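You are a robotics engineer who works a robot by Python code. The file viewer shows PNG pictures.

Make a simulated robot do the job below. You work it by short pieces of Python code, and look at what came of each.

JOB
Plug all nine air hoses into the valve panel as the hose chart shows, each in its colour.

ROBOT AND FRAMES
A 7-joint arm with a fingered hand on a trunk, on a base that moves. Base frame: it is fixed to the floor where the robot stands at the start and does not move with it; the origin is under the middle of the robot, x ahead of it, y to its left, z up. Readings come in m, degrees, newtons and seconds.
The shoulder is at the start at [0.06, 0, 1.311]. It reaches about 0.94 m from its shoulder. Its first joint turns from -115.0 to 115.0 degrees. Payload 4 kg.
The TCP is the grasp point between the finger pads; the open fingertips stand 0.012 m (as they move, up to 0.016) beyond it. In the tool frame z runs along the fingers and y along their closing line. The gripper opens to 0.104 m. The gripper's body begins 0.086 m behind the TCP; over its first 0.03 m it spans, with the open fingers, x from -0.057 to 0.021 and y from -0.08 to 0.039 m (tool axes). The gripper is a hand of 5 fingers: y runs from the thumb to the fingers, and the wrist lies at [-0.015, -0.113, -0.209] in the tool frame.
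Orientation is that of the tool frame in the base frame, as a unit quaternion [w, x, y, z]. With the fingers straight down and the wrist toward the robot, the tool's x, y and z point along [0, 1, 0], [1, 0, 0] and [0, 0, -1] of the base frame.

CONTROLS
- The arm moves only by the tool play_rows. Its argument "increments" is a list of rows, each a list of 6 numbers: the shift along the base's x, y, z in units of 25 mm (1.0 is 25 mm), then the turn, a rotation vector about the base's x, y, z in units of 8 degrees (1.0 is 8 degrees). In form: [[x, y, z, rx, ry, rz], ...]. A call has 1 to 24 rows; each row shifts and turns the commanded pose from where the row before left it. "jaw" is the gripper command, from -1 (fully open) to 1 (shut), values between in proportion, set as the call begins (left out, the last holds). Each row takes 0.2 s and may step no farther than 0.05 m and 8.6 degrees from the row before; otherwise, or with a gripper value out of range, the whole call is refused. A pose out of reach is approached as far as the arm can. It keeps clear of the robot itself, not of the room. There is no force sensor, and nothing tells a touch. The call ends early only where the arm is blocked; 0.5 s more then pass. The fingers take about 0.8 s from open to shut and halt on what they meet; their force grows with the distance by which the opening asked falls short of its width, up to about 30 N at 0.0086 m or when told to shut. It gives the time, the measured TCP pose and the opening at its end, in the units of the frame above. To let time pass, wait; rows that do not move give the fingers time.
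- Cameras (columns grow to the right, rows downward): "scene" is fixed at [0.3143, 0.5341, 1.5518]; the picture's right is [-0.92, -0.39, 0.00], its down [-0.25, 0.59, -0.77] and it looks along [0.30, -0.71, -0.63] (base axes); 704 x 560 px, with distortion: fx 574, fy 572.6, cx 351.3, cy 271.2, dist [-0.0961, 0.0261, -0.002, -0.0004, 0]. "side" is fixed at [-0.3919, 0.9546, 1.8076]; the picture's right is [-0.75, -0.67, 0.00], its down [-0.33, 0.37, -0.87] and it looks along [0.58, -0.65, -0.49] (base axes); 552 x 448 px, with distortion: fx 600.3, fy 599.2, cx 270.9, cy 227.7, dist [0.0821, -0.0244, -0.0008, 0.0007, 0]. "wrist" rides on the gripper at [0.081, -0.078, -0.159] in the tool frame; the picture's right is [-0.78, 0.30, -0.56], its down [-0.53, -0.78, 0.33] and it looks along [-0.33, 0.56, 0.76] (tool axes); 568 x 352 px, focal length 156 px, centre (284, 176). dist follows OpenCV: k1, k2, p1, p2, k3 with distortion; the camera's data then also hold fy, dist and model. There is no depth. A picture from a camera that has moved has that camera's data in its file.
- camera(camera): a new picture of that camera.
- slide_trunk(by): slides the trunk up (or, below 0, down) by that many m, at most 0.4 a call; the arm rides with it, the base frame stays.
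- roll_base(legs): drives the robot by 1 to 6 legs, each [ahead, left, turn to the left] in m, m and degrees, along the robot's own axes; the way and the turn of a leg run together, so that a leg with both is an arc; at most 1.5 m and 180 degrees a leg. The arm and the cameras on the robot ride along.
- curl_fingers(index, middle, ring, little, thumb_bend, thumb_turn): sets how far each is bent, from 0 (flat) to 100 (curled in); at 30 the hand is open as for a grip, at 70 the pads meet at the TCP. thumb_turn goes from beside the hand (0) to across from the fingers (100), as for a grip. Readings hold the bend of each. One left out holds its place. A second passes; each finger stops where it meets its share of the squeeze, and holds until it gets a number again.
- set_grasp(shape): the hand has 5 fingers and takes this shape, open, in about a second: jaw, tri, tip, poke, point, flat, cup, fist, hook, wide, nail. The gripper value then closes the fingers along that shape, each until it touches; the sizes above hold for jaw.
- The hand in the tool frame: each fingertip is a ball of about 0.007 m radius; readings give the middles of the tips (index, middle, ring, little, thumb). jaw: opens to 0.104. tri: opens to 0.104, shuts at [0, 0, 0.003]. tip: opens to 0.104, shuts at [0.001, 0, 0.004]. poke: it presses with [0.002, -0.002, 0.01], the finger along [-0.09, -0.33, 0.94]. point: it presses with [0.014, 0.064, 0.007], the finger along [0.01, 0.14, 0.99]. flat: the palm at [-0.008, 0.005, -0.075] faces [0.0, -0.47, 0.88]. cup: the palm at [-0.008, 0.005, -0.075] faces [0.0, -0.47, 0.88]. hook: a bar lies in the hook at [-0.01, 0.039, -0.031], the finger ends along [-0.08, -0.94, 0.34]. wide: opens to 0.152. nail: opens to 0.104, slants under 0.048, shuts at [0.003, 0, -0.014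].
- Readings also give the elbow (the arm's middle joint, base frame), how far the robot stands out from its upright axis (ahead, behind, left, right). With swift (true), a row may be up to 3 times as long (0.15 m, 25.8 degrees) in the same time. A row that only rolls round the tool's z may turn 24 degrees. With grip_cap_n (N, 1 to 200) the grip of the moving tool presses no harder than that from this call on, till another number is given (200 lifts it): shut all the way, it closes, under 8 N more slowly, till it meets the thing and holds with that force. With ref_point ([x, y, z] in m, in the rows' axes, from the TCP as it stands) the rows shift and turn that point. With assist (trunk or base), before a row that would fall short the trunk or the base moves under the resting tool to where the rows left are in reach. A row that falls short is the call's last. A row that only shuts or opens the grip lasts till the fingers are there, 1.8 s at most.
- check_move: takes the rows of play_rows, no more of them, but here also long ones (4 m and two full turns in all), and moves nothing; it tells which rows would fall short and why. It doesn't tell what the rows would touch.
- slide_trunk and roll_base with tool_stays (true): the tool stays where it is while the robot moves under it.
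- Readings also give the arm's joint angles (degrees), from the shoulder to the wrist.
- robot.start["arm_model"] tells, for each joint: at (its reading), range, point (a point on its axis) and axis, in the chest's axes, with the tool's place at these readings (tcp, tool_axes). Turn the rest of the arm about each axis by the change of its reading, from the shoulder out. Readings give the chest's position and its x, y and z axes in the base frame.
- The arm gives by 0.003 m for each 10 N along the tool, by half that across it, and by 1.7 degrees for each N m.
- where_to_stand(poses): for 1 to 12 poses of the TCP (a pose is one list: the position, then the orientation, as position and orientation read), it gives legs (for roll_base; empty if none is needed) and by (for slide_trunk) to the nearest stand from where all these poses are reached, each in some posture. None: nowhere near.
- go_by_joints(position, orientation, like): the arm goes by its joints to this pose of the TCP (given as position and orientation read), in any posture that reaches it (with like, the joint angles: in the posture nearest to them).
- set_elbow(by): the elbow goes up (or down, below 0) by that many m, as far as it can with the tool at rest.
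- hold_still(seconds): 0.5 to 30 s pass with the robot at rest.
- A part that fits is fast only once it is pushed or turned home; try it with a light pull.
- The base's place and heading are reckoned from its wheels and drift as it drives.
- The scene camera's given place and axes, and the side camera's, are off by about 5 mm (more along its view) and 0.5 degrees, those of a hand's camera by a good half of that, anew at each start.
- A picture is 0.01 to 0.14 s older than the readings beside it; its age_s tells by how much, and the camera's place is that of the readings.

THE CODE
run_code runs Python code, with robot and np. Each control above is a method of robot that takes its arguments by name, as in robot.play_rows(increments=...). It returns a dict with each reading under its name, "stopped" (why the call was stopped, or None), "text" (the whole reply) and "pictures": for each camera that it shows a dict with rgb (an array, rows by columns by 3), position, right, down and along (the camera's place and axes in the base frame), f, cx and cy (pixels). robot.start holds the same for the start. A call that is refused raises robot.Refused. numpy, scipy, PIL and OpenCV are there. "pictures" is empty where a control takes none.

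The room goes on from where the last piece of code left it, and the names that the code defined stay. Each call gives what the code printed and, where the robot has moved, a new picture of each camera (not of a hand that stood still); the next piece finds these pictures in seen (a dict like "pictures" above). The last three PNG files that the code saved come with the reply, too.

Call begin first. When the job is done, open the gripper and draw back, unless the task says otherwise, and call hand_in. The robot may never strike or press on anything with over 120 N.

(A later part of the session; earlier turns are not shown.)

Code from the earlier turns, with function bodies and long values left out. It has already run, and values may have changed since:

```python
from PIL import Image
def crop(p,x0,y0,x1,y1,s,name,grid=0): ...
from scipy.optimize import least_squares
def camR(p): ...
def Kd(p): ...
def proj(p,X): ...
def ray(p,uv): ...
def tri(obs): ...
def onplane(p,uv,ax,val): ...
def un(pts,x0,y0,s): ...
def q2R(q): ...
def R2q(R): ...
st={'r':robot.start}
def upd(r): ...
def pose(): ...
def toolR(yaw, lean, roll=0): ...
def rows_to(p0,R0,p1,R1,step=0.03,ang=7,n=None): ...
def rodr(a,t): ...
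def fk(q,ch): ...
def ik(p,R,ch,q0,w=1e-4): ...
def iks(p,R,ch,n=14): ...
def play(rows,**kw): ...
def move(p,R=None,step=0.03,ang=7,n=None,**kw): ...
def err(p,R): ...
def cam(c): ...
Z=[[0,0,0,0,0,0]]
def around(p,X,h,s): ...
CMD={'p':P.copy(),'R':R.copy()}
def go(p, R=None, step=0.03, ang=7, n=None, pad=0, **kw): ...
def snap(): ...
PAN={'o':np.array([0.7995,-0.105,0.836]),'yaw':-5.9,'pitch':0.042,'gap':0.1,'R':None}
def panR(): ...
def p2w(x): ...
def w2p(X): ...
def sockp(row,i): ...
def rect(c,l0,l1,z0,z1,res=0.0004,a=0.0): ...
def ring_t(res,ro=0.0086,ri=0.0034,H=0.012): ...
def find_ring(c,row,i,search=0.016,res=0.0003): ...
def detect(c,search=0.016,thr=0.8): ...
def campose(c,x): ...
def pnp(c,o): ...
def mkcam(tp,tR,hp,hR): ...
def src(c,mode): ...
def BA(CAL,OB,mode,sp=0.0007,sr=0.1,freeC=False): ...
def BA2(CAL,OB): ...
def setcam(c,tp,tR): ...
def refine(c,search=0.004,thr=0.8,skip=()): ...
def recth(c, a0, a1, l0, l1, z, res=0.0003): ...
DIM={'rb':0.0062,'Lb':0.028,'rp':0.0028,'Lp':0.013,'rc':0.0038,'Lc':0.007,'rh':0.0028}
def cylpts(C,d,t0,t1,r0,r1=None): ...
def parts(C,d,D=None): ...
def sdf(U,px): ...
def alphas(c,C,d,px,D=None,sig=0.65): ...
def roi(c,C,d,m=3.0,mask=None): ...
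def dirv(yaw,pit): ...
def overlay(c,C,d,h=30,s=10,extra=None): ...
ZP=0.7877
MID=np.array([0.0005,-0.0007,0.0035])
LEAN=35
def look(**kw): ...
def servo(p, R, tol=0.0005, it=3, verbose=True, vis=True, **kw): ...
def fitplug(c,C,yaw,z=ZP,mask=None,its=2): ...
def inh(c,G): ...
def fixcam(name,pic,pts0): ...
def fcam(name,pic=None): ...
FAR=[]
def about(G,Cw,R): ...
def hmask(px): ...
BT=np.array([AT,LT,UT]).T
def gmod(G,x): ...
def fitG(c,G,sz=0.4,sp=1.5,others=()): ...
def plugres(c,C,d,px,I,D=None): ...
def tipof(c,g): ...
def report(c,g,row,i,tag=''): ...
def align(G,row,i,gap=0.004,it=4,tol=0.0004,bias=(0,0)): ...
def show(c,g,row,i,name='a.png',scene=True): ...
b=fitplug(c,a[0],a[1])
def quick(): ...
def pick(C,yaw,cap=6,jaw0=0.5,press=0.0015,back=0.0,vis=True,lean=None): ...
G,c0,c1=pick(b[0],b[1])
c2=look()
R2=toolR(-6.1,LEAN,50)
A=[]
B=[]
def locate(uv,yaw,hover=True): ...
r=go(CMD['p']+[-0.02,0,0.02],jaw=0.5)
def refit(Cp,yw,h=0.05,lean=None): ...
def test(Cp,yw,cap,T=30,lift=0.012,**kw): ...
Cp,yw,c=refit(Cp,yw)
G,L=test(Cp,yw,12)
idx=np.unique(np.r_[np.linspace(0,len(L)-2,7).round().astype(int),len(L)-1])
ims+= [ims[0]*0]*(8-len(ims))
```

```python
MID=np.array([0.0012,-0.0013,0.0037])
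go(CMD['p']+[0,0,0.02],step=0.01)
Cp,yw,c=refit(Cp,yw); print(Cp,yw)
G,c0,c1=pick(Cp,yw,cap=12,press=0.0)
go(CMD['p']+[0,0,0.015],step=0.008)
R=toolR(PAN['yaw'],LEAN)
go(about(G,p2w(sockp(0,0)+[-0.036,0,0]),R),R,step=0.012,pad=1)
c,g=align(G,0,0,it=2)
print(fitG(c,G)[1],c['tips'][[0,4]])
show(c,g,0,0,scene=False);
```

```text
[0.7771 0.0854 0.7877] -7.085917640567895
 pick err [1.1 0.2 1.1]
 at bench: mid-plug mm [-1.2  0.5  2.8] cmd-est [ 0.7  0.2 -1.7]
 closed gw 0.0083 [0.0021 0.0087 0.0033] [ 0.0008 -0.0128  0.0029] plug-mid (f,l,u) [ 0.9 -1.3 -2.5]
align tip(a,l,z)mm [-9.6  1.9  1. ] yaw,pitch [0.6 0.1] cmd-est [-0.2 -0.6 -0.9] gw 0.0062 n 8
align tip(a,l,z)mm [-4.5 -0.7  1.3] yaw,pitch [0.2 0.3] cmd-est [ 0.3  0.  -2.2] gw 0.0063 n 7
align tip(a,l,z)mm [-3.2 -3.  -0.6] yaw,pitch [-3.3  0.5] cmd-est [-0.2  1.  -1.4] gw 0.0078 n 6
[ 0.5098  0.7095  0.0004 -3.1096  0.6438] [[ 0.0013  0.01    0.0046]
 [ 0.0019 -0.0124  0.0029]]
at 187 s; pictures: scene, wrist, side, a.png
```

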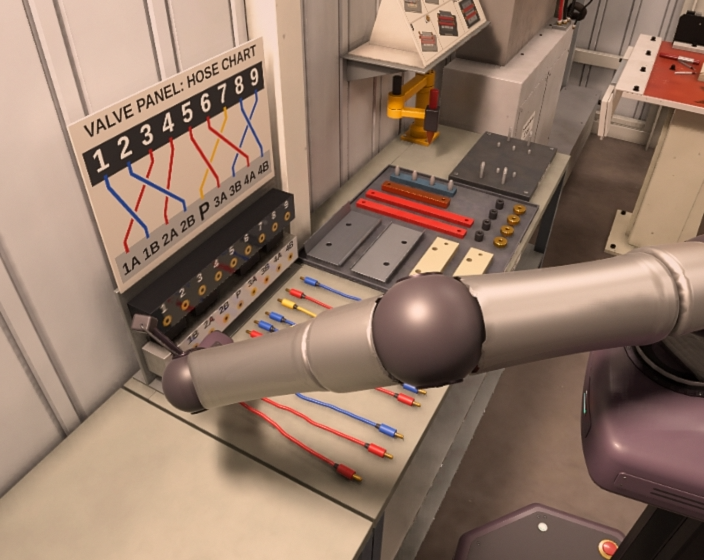

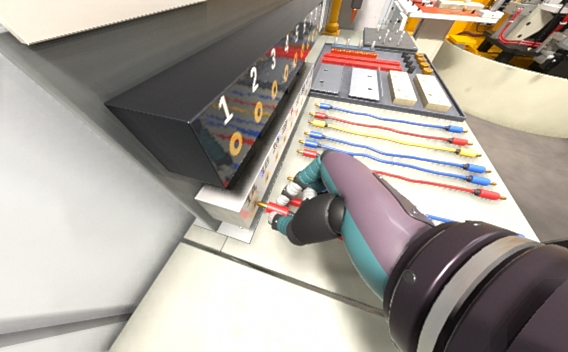

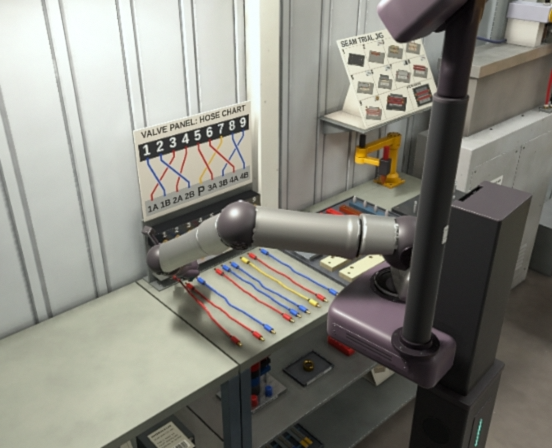

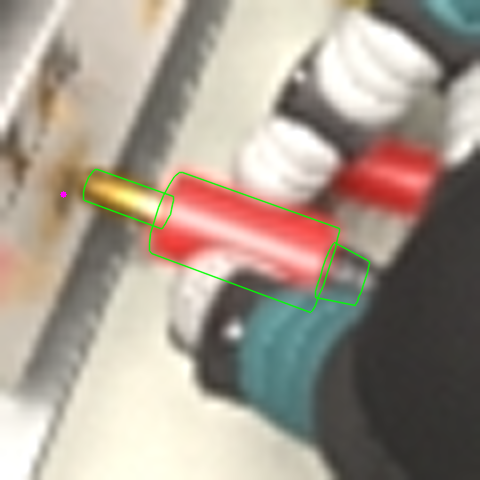

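```python
c,g=align(G,0,0,gap=0.003,it=1,tol=0.0007)
L=[(c,g)]
for d in (0.005,0.004):
    go(CMD['p']+panR()@[d,0,0],step=0.003,pad=1)
    c=look(); L.append((c,g)); report(c,g,0,0,'push'); print(c['tips'][[0,4]].ravel())
Image.fromarray(np.hstack([show(c,g,0,0,None,False) for c,g in L])).save('a.png')
```

```text
align tip(a,l,z)mm [-3.3 -2.9 -0.6] yaw,pitch [-3.3  0.6] cmd-est [-0.3  1.1 -1.4] gw 0.0078 n 6
align tip(a,l,z)mm [-2.7  0.7 -0.3] yaw,pitch [-3.1  0.7] cmd-est [-0.7  0.4 -1.1] gw 0.0077 n 6
push tip(a,l,z)mm [ 1.4 -0.2 -0.6] yaw,pitch [-3.2  0.7] cmd-est [ 0.3  1.3 -0.8] gw 0.0077 n 4
[ 0.0013  0.01    0.0046  0.0019 -0.0124  0.0029]
push tip(a,l,z)mm [ 4.3 -1.  -1. ] yaw,pitch [-2.8  0.7] cmd-est [ 1.4  2.3 -0.4] gw 0.0065 n 5
[ 0.0013  0.01    0.0046  0.0009 -0.0129  0.0026]
at 192 s; pictures: scene, wrist, side, a.png
```

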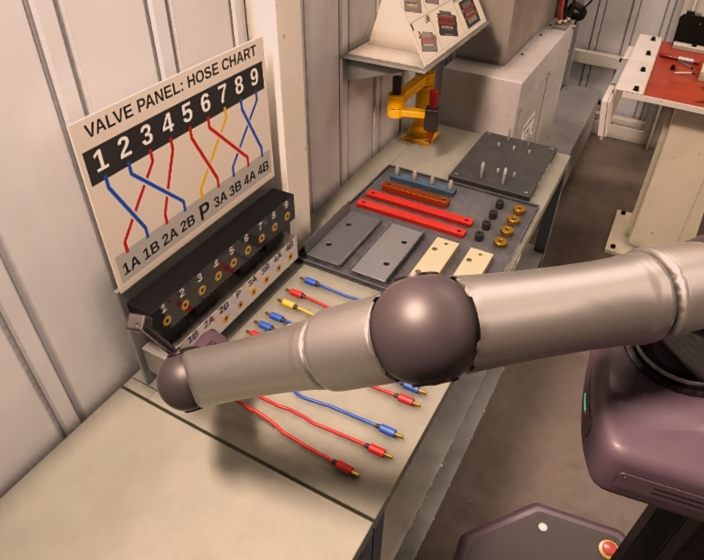

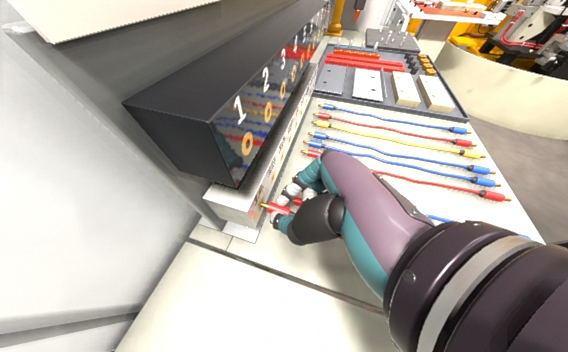

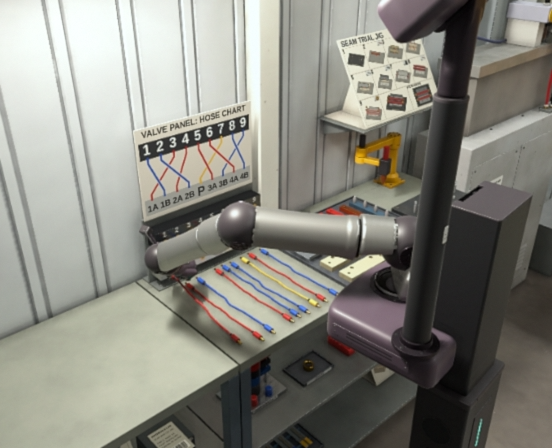

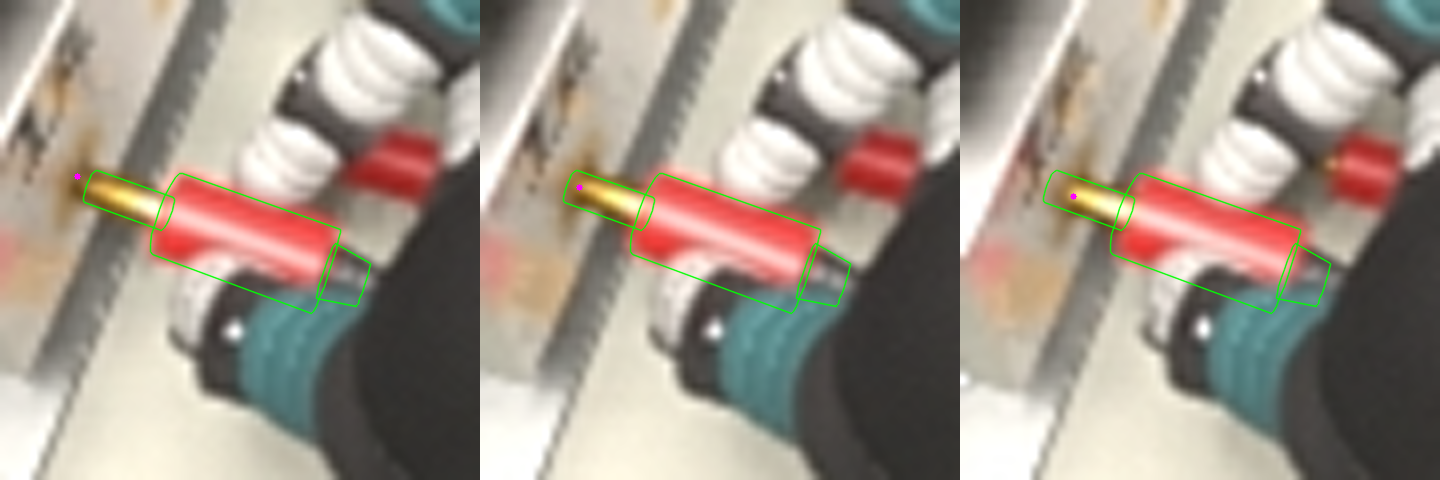

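```python
L=[]
for d in (0.004,0.004,0.003):
    go(CMD['p']+panR()@[d,0,0],step=0.003,pad=1)
    c=look(); L.append((c,g)); report(c,g,0,0,'push'); print(c['tips'][[0,4]].ravel())
Image.fromarray(np.hstack([show(c,g,0,0,None,False) for c,g in L])).save('a.png')
```

```text
push tip(a,l,z)mm [ 8.  -0.5 -1. ] yaw,pitch [-2.8  0.6] cmd-est [ 1.7  1.9 -0.5] gw 0.0075 n 3
[ 0.0013  0.01    0.0046  0.001  -0.0123  0.0016]
push tip(a,l,z)mm [ 9.8 -0.2 -0. ] yaw,pitch [-2.9  0.4] cmd-est [ 3.9  1.5 -1.6] gw 0.0077 n 4
[ 0.0013  0.01    0.0046  0.0001 -0.0107  0.0022]
push tip(a,l,z)mm [11.5 -0.2  0.5] yaw,pitch [-2.8  0.4] cmd-est [ 5.2  1.5 -2.1] gw 0.0077 n 4
[ 0.0013  0.01    0.0046 -0.0005 -0.0123  0.001 ]
at 195 s; pictures: scene, wrist, side, a.png
```

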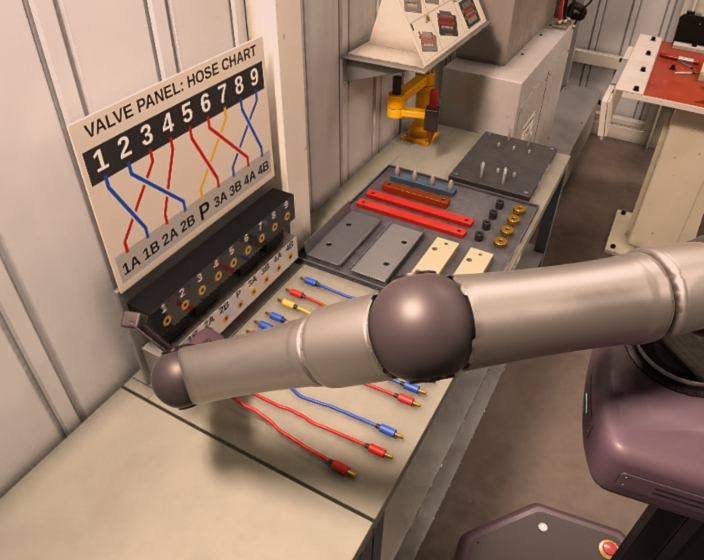

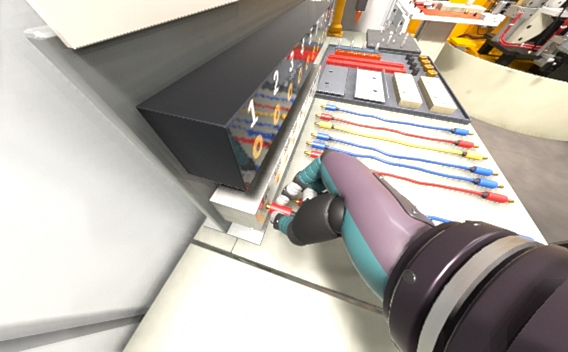

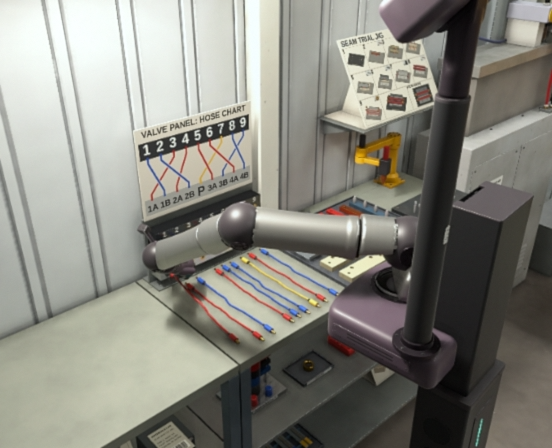

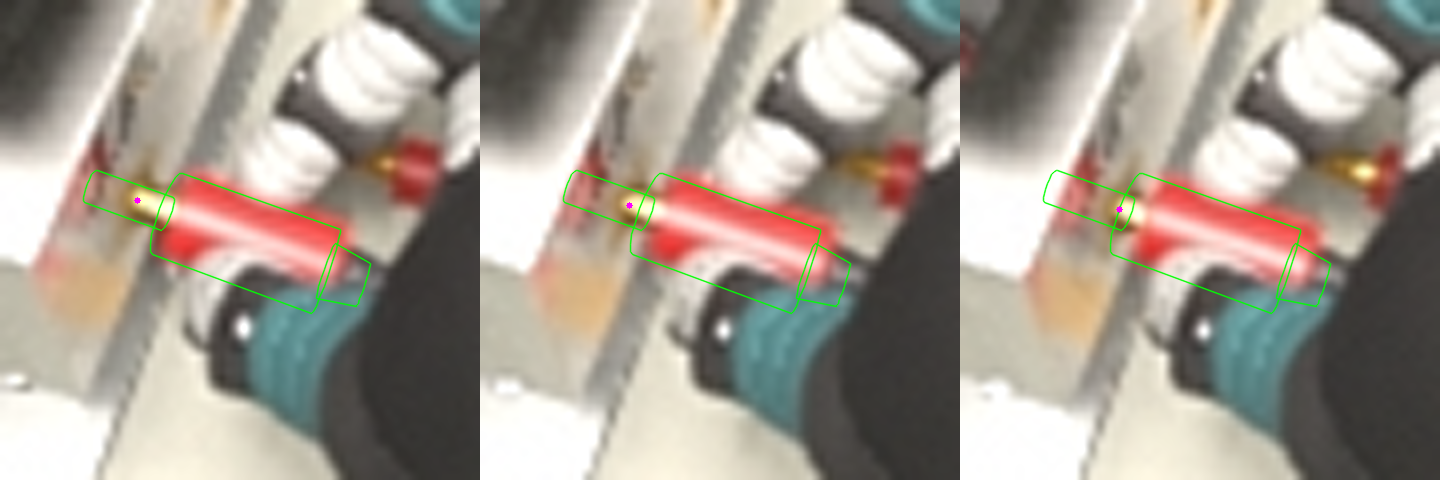

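```python
def clipD(C_,d_):
    a=w2p(C_)[0]; da=d_@panR()[:,0]
    return dict(DIM,Lp=float(np.clip(-a/da-0.013,0.0002,0.013)))
def fitin(c,row,i,a0=-0.016,mask=hmask):
    # plug whose axis passes through the socket: gap, lateral offset, yaw
    mk=lambda x:(p2w(sockp(row,i)+[0,x[1]/1000,0])-dirv(PAN['yaw']+x[2],0)*(0.013+x[0]/1000),dirv(PAN['yaw']+x[2],0))
    x=np.array([(-a0-0.013)*1000,0,0])
    for it in range(2):
        px,I=roi(c,*mk(x),m=2.5,mask=mask)
        k=sdf(proj(c,parts(*mk(x),clipD(*mk(x)))[1]),px)<3; px=px[k];I=I[k]
        s=least_squares(lambda x:np.r_[plugres(c,*mk(x),px,I,clipD(*mk(x)))*0.25,x[1]/1.0,x[2]/5],x,loss='soft_l1',f_scale=0.5,max_nfev=25,x_scale=[1,1,4]);x=s.x
    return x,mk(x)
x,m=fitin(c,0,0); print(x)
ims=[overlay(c,*m,h=24,s=10)]
r=go(CMD['p']+panR()@[0.003,0,0],step=0.0015,pad=1,jaw=1,grip_cap_n=20)
c=look(); report(c,g,0,0,'push'); print(c['tips'][[0,4]].ravel()); x,m=fitin(c,0,0); print(x)
ims.append(overlay(c,*m,h=24,s=10))
Image.fromarray(np.hstack(ims)).save('a.png')
```

```text
[ 5.1421  0.4228 -1.13  ]
push tip(a,l,z)mm [13.3 -1.1  0.4] yaw,pitch [-2.8  0.4] cmd-est [ 6.4  2.5 -2. ] gw 0.0061 n 1
[ 0.0013  0.01    0.0046 -0.0004 -0.01    0.0021]
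[ 3.8573  0.1008 -0.3642]
at 196 s; pictures: scene, wrist, side, a.png
```

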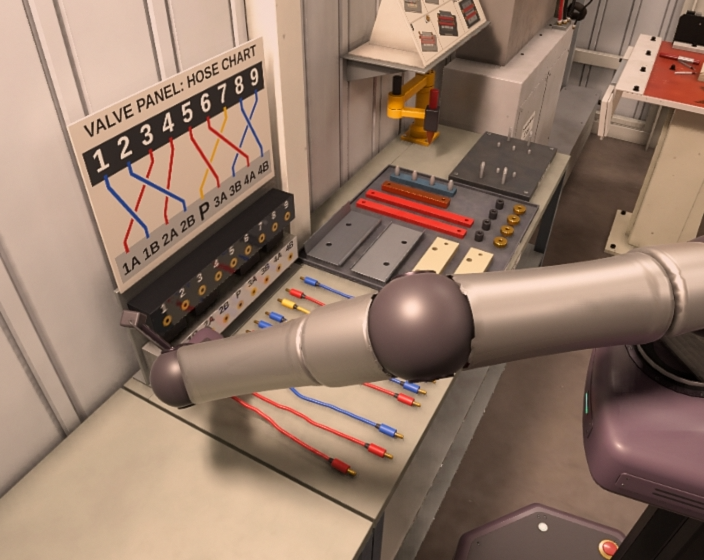

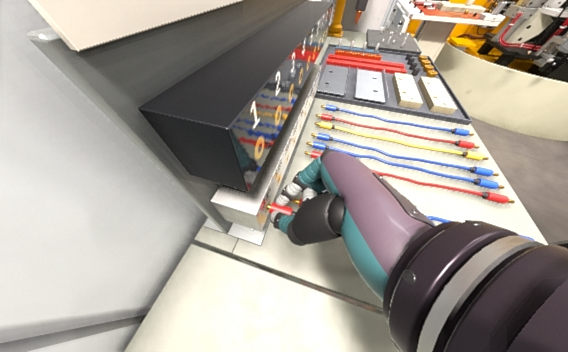

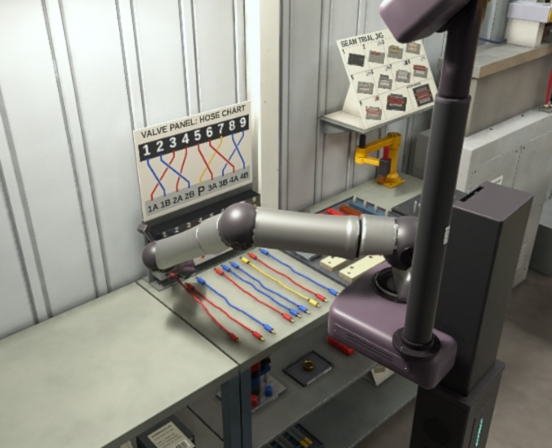

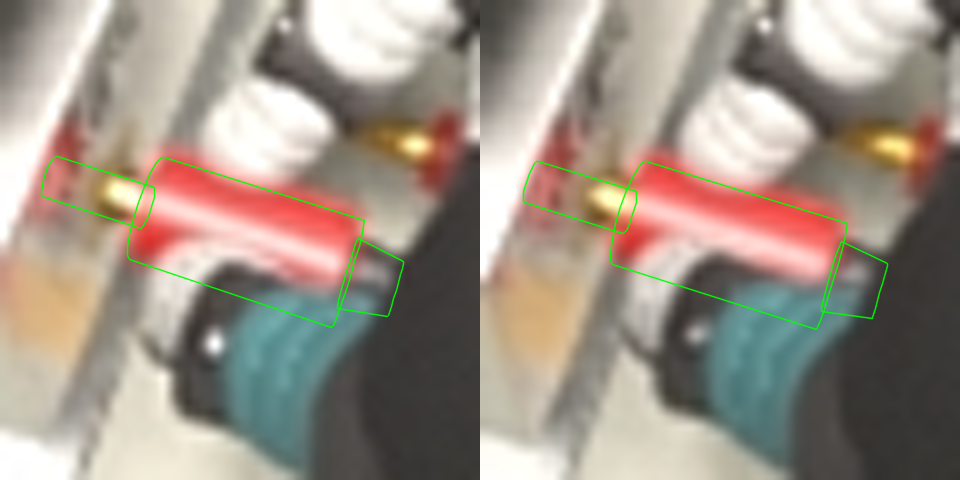

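```python
ims=[]
for k in range(3):
    r=go(CMD['p']+panR()@[0.002,0,0],step=0.001,pad=1)
    c=look(); report(c,g,0,0,'push'); print(c['tips'][[0,4]].ravel()); x,m=fitin(c,0,0,-0.013-x[0]/1000); print(x)
    ims.append(overlay(c,*m,h=24,s=10))
    if x[0]<0.8: break
Image.fromarray(np.hstack(ims)).save('a.png')
```

```text
push tip(a,l,z)mm [16.4 -0.4  1.1] yaw,pitch [-2.9  0.4] cmd-est [ 5.3  1.7 -2.6] gw 0.0061 n 1
[ 0.0013  0.01    0.0046 -0.0004 -0.01    0.0021]
[0.5399 1.2455 1.3878]
at 197 s; pictures: scene, wrist, side, a.png
```

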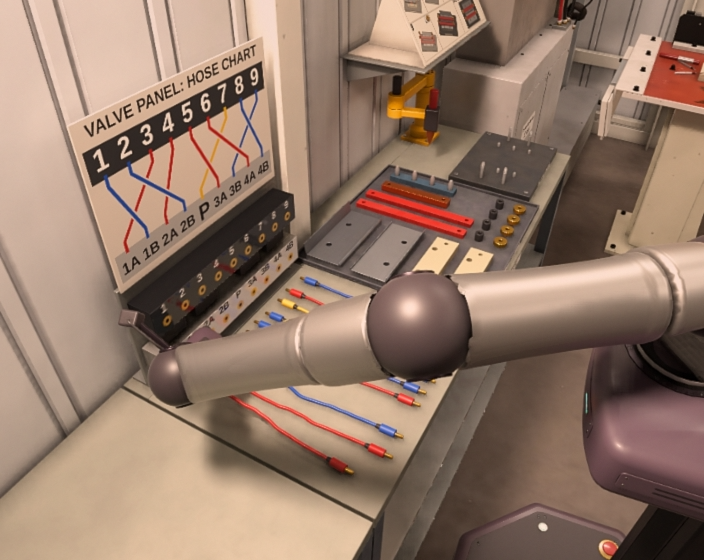

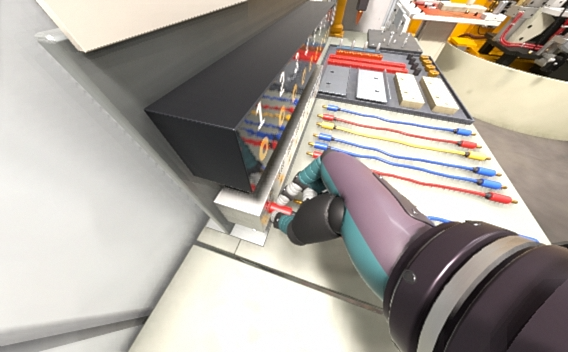

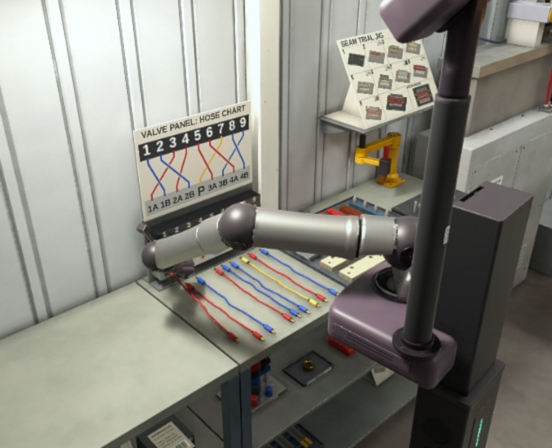

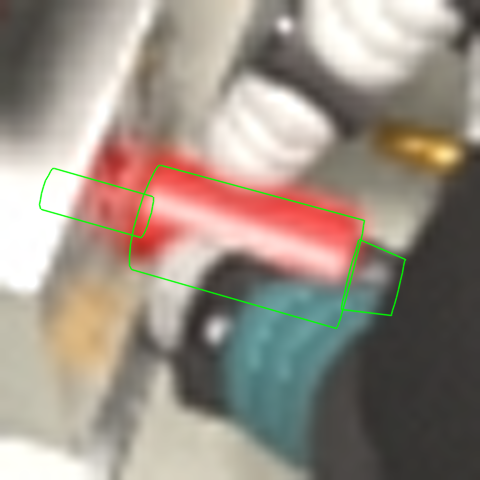

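```python
ims=[]
for d in (0.0015,-0.008,-0.004):
    r=go(CMD['p']+panR()@[d,0,0],step=0.002,pad=1,**({'jaw':1,'grip_cap_n':12} if d<0 else {}))
    c=look(); report(c,g,0,0,'push'); print(c['tips'][[0,4]].ravel()); x,m=fitin(c,0,0,-0.0135); print(x)
    ims.append(overlay(c,*m,h=24,s=8))
r=go(CMD['p']+panR()@[0.002,0,0],pad=1,jaw=0.55)
r=go(CMD['p']+panR()@[-0.012,0,0.03],step=0.008,pad=1)
c=look(); x,m=fitin(c,0,0,-0.0135); print(x); ims.append(overlay(c,*m,h=24,s=8))
Image.fromarray(np.hstack(ims)).save('a.png')
r=go(p2w([-0.13,0.05,0.08]),toolR(-6,LEAN,20),pad=1)
crop(fcam('scene'),130,290,420,510,4,'b.png',20);
```

```text
push tip(a,l,z)mm [17.1 -0.5  0.8] yaw,pitch [-2.9  0.4] cmd-est [ 6.1  1.8 -2.4] gw 0.0061 n 1
[ 0.0013  0.01    0.0046 -0.0004 -0.01    0.0021]
[0.3433 1.2926 1.766 ]
push tip(a,l,z)mm [16.8 -0.3  2.5] yaw,pitch [-2.6  1. ] cmd-est [-1.5  1.7 -3.8] gw 0.0068 n 1
[ 0.0012  0.009   0.0043 -0.0004 -0.01    0.0021]
[0.4662 1.9375 1.7017]
push tip(a,l,z)mm [12.8 -0.7  2.3] yaw,pitch [-2.6  0.9] cmd-est [-1.6  2.1 -3.6] gw 0.0064 n 2
[ 0.0012  0.009   0.0043  0.0032 -0.0116  0.002 ]
[ 0.4986 -0.0284 -3.5873]
[-0.5863  0.2079 -0.1153]
at 205 s; pictures: scene, wrist, side, a.png, b.png
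```

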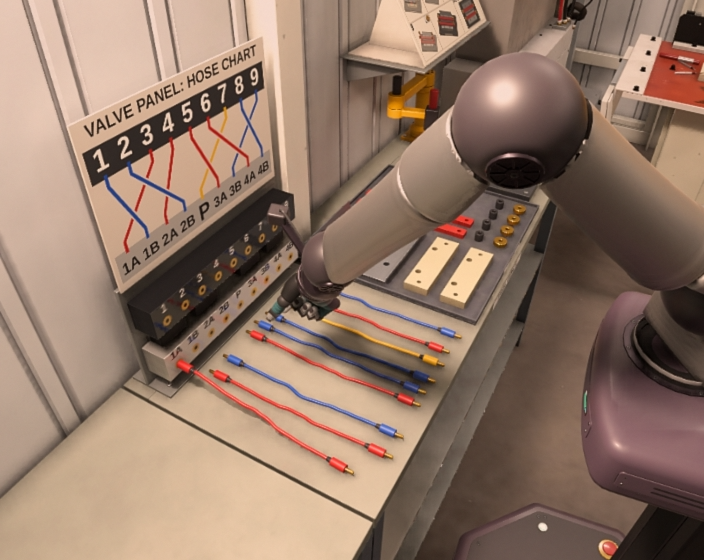

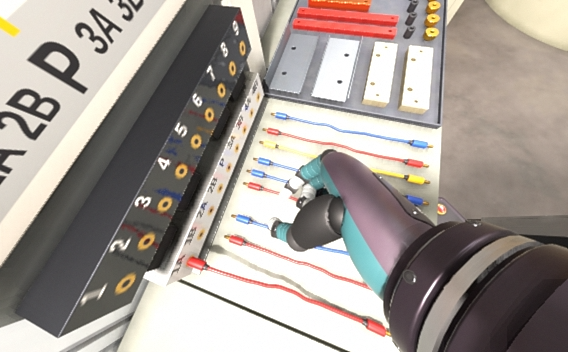

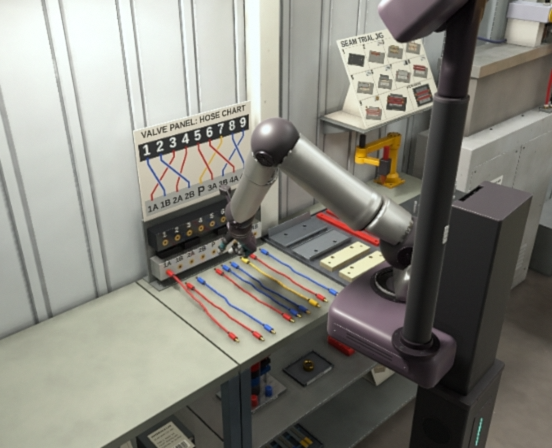

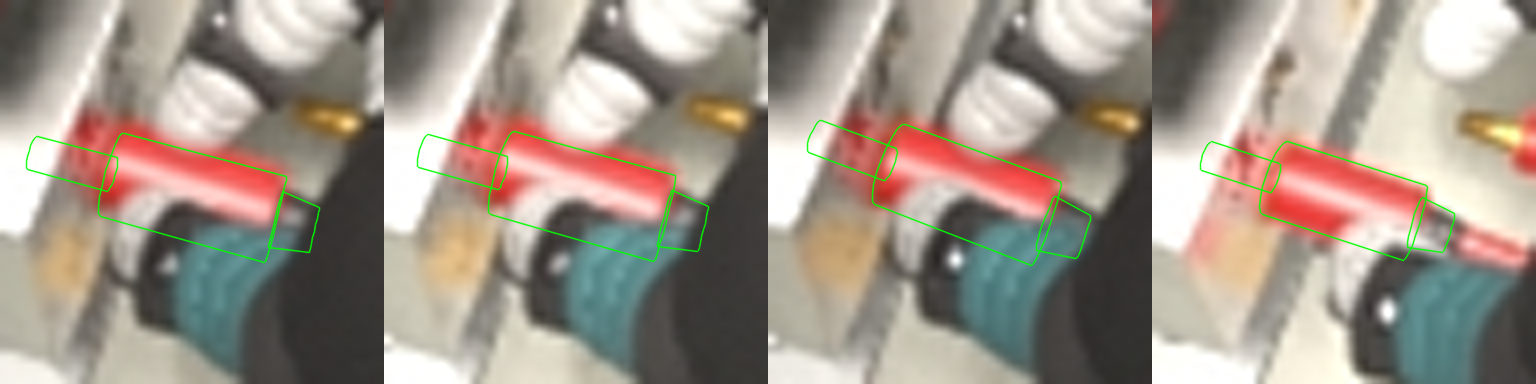

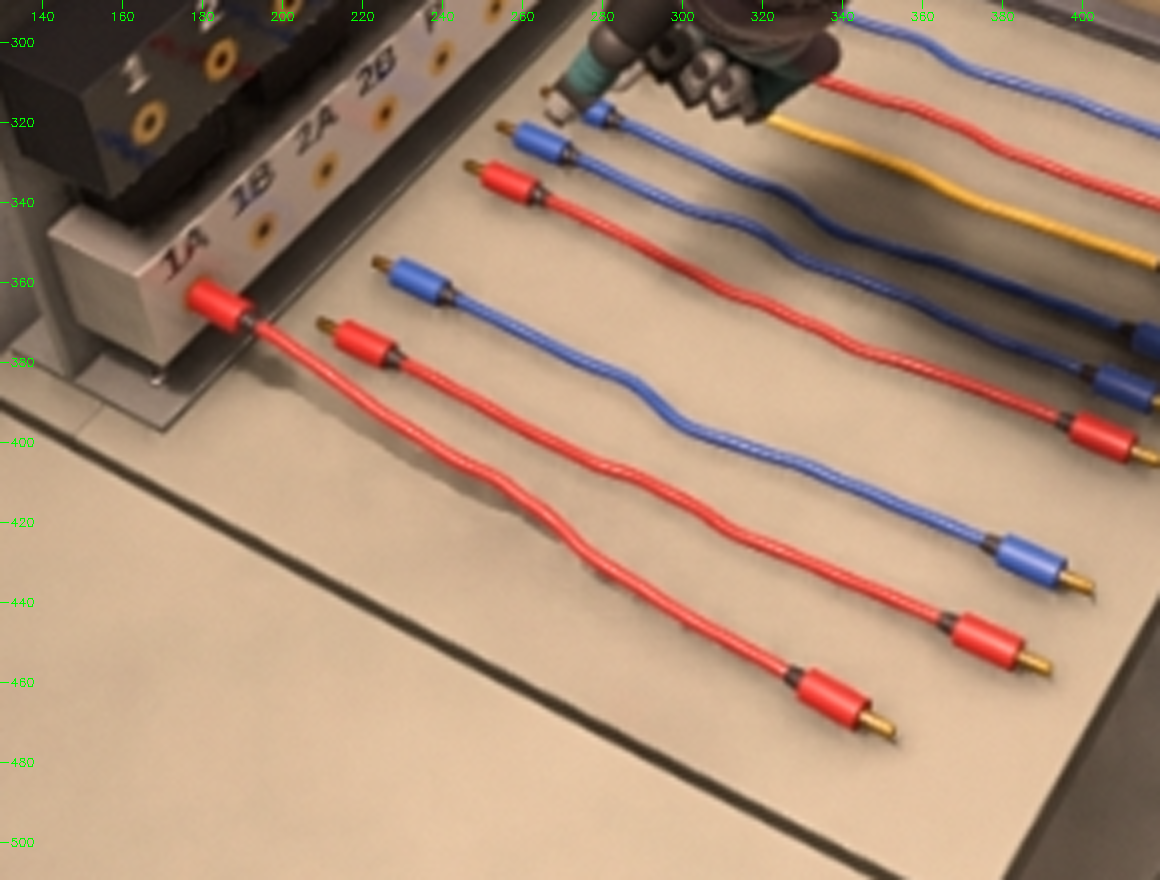

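```python
FILLED={(0,0)}
def look(**kw): return refine(snap(),skip=FILLED,**kw)
def sep(): t=np.array(st['r']['fingertips']); return t[0][1]-t[4][1]
def idxl(i): return (4-i)*0.042
def gotoplug(G,Cw,R,**kw): return go(about(G,Cw,R),R,**kw)
def grab(Cp,yw,cap=12,h=0.045,jaw0=0.55,vis=True,name='a.png'):
    R=toolR(yw,LEAN); d=dirv(yw,0); l=np.cross([0,0,1],d)
    go(Cp-d*0.012+l*0.016+[0,0,h],R,jaw=jaw0,pad=1)
    c=look() if vis else quick(); b=fitplug(c,Cp,yw,mask=hmask); print(' refit',np.round((b[0]-Cp)*1000,1),round(b[1]-yw,1),round(b[2],2))
    G,c0,c1=pick(b[0],b[1],cap=cap,press=0.0,jaw0=jaw0,vis=vis)
    go(CMD['p']+[0,0,0.015],step=0.006)
    c2=quick(); g,x=fitG(c2,G); print(' lifted: sep',round(sep(),4),'in-hand change',np.round(x,1))
    Image.fromarray(np.hstack([overlay(c,b[0],dirv(b[1],0),h=22,s=8)]+[overlay(k,*inh(k,G),h=22,s=8) for k in (c0,c1,c2)])).save(name)
    return G
def putdown(G,Cw,yw,h=0.02):
    R=toolR(yw,LEAN); Cw=np.array([Cw[0],Cw[1],ZP])
    gotoplug(G,Cw+[0,0,h],R,step=0.012)
    gotoplug(G,Cw+[0,0,0.001],R,step=0.006,pad=1)
    play(Z*2,jaw=0.58)
    go(CMD['p']+[0,0,0.035],step=0.012)
def far(i): return np.array([*FAR[i][:2],ZP])
FAR[8]=np.array([0.7424,-0.2682,-6])
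go(p2w([-0.08,idxl(2),0.03]),toolR(-6,LEAN))
G=grab(far(2),-6)
putdown(G,p2w([-0.046,idxl(2.85),0]),-10)
```

```text
refit [-0.  -0.1  0. ] -0.1 1.0
 pick err [ 0.3  0.1 -0.2]
 at bench: mid-plug mm [-0.   0.1  2.4] cmd-est [ 0.6 -0.1 -2.2]
 closed gw 0.0109 [0.0019 0.0106 0.0049] [ 0.0007 -0.0129  0.0027] plug-mid (f,l,u) [-0.  -0.  -1.9]
 lifted: sep 0.025 in-hand change [-0.3  0.2  0.   0.2 -0.1]
at 219 s; pictures: scene, wrist, side, a.png
```

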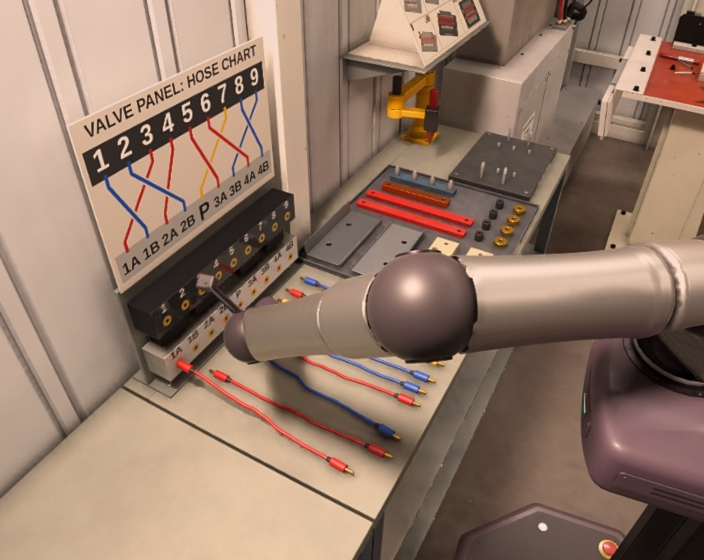

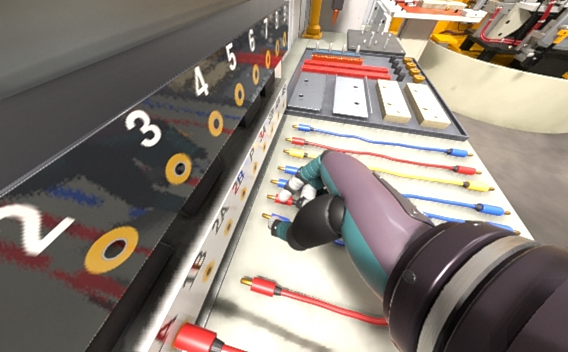

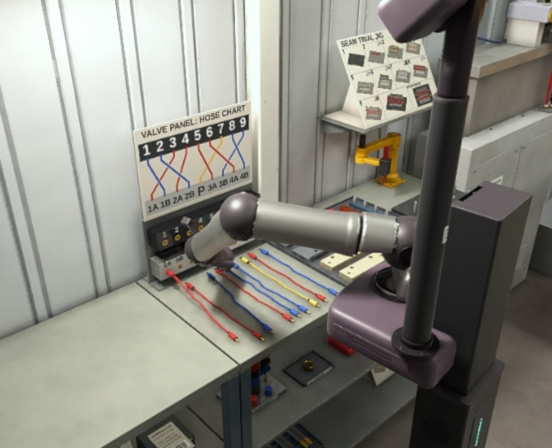

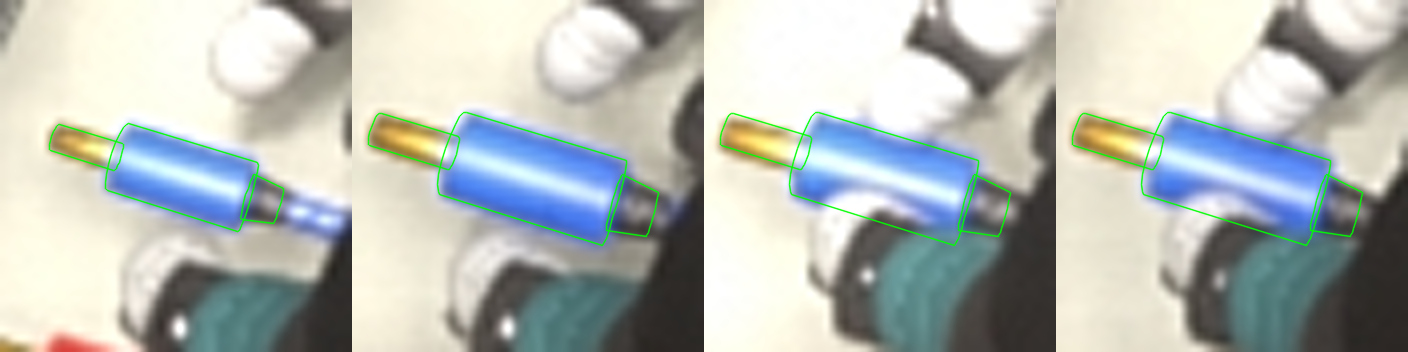

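```python
def approach(G,row,i,yawc=0,pitc=0):
    R=toolR(PAN['yaw']+yawc,LEAN+pitc)
    gotoplug(G,p2w(sockp(row,i)+[-0.036,0,0]),R,step=0.015,pad=1)
def enter(G,row,i,bias=(0,0),name='b.png'):
    c,g=align(G,row,i,gap=0.0035,it=3,tol=0.0006,bias=bias)
    ims=[show(c,g,row,i,None,False)]; off0=(CMD['p']-c['ep'])@panR()
    go(CMD['p']+panR()@[0.0085,0,0],step=0.003,pad=1)
    c=look(); t=report(c,g,row,i,'entered'); x,m=fitin(c,row,i,-0.026+t[0]); print('   gap,lat,yaw',np.round(x,1))
    ims.append(show(c,g,row,i,None,False)); Image.fromarray(np.hstack(ims)).save(name)
    return g,x
def seat(g,row,i,gap,name='c.png',maxpush=0.024):
    tot=0;ims=[]
    for d in (0.009,0.004,0.003,0.002,0.002,0.002,0.002):
        if tot+d>maxpush+1e-6: break
        go(CMD['p']+panR()@[d,0,0],step=0.002,pad=1,**({'jaw':1,'grip_cap_n':20} if tot>0 else {})); tot+=d
        c=look(); report(c,g,row,i,'push'); x,m=fitin(c,row,i,-0.013-max(gap-d*600,0.5)/1000); gap=x[0]; print('   gap,lat,yaw',np.round(x,1),'sep',round(sep(),4))
        ims.append(overlay(c,*m,h=22,s=8))
        if gap<1.3 or sep()<0.016: break
    Image.fromarray(np.hstack(ims[-4:])).save(name)
    return gap
def letgo(g,row,i,name='a.png',jaw=0.58):
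    ims=[]
    go(CMD['p']+panR()@[0.0015,0,0],step=0.002,pad=1)
    go(CMD['p']+panR()@[-0.013,0,0],step=0.003,pad=1,jaw=1,grip_cap_n=12)
    c=look(); report(c,g,row,i,'pull'); x,m=fitin(c,row,i,-0.0135); print('   pulled: gap',np.round(x,1)); ims.append(overlay(c,*m,h=22,s=8))
    go(CMD['p']+panR()@[0.002,0,0],pad=1,jaw=jaw)
    FILLED.add((row,i))
    go(CMD['p']+panR()@[-0.012,0,0.03],step=0.008,pad=1)
    c=look(); x,m=fitin(c,row,i,-0.0135); print('   free: gap',np.round(x,1)); ims.append(overlay(c,*m,h=22,s=8))
    Image.fromarray(np.hstack(ims)).save(name); return x[0]
go(CMD['p']+[0,0,0.015])
G=grab(far(1),-6)
go(CMD['p']+[0,0,0.02],step=0.01)
approach(G,0,2)
g,x=enter(G,0,2)
```

```text
refit [-0.5  0.2  0. ] -0.1 1.28
 pick err [-1.1  0.1 -0. ]
 at bench: mid-plug mm [0.1 1.1 1.9] cmd-est [-0.8 -0.4 -1.4]
 closed gw 0.0153 [0.0021 0.0099 0.0024] [ 0.0004 -0.0125  0.0015] plug-mid (f,l,u) [ 1.2 -0.8 -3. ]
 lifted: sep 0.0236 in-hand change [ 0.3  0.7 -0.   4.9  2.4]
align tip(a,l,z)mm [-9.4  2.6  1.8] yaw,pitch [1.2 2.1] cmd-est [-0.  -1.5 -0.8] gw 0.0122 n 11
align tip(a,l,z)mm [-3.1 -1.4 -0.1] yaw,pitch [0.6 1.9] cmd-est [-0.4 -0.4 -0.8] gw 0.0122 n 9
align tip(a,l,z)mm [-3.8  0.1  0.1] yaw,pitch [1.2 1.5] cmd-est [-0.4 -0.2 -1. ] gw 0.0128 n 9
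entered tip(a,l,z)mm [ 4.2 -1.6 -0.5] yaw,pitch [1.2 1.5] cmd-est [ 0.1  1.5 -0.5] gw 0.0 n 7
   gap,lat,yaw [ 6.7 -0.2 -0.7]
at 238 s; pictures: scene, wrist, side, a.png, b.png
```

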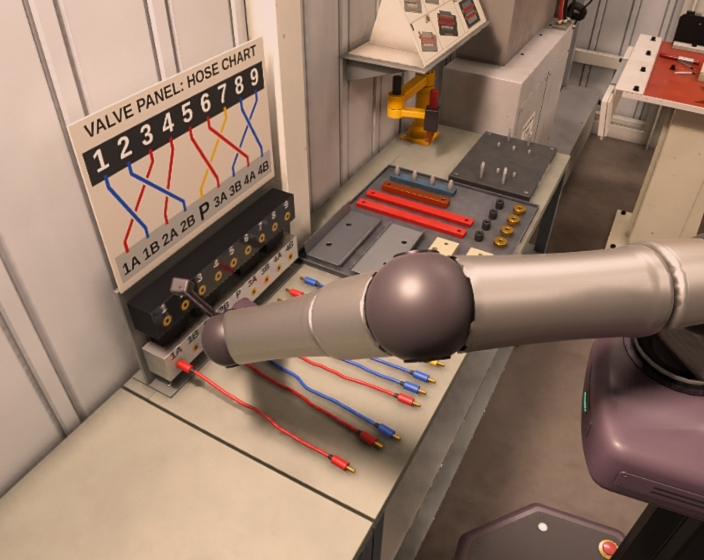

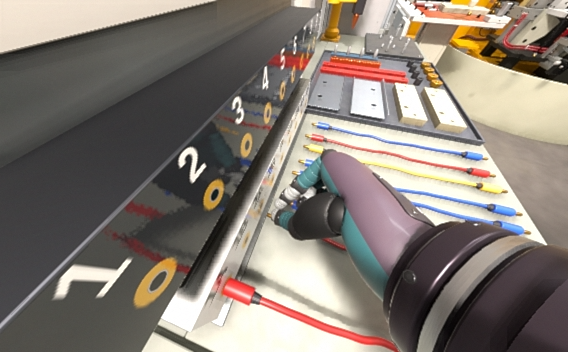

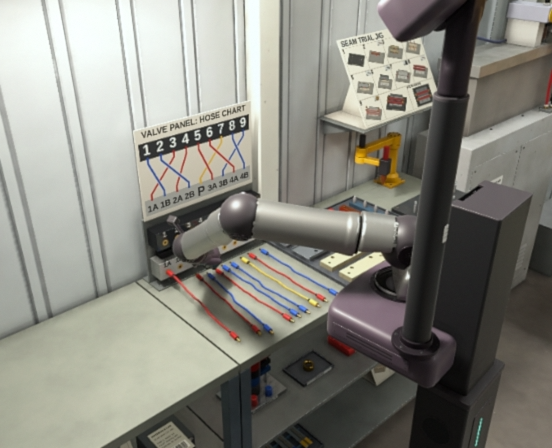

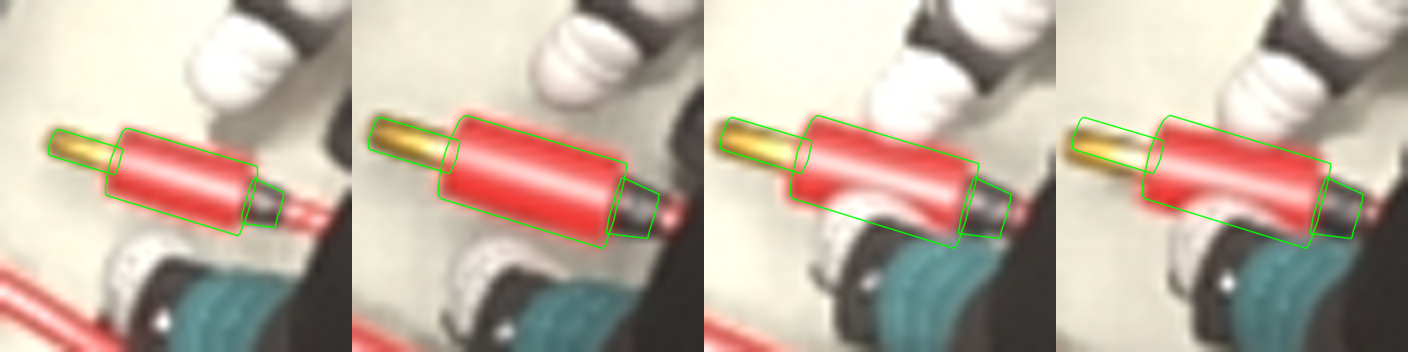

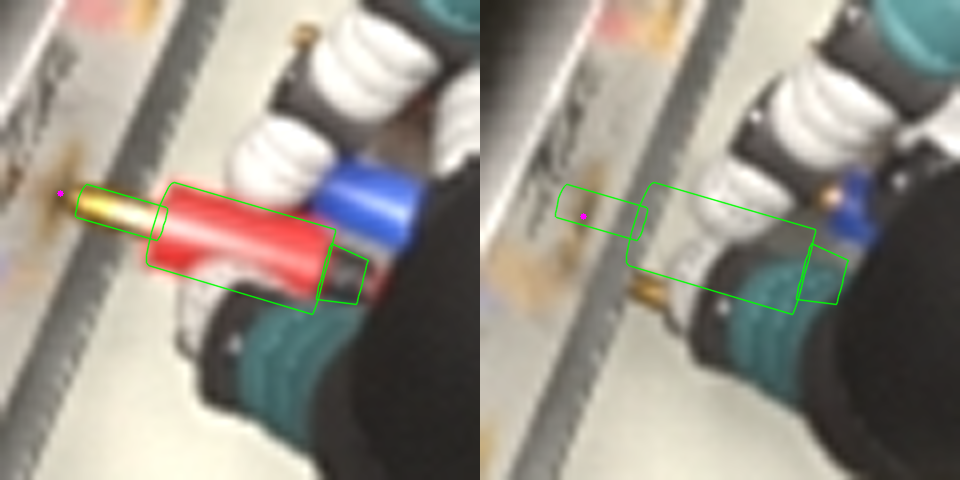

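```python
print((g['C']-G['C'])@BT*1000)
go(CMD['p']+panR()@[-0.04,0,0.02],step=0.015,jaw=0.55)
go(p2w([-0.13,-0.08,0.08]),toolR(-6,LEAN,20),pad=1)
c=look(); sc=fcam('scene')
crop(sc,130,290,420,510,4,'b.png',20)
Image.fromarray(recth(c,0.01,-0.2,0.22,-0.1,-0.048,0.0003)).save('a.png')
```

```text
[0.3129 0.5993 0.0431]
at 242 s; pictures: scene, wrist, side, b.png, a.png
```

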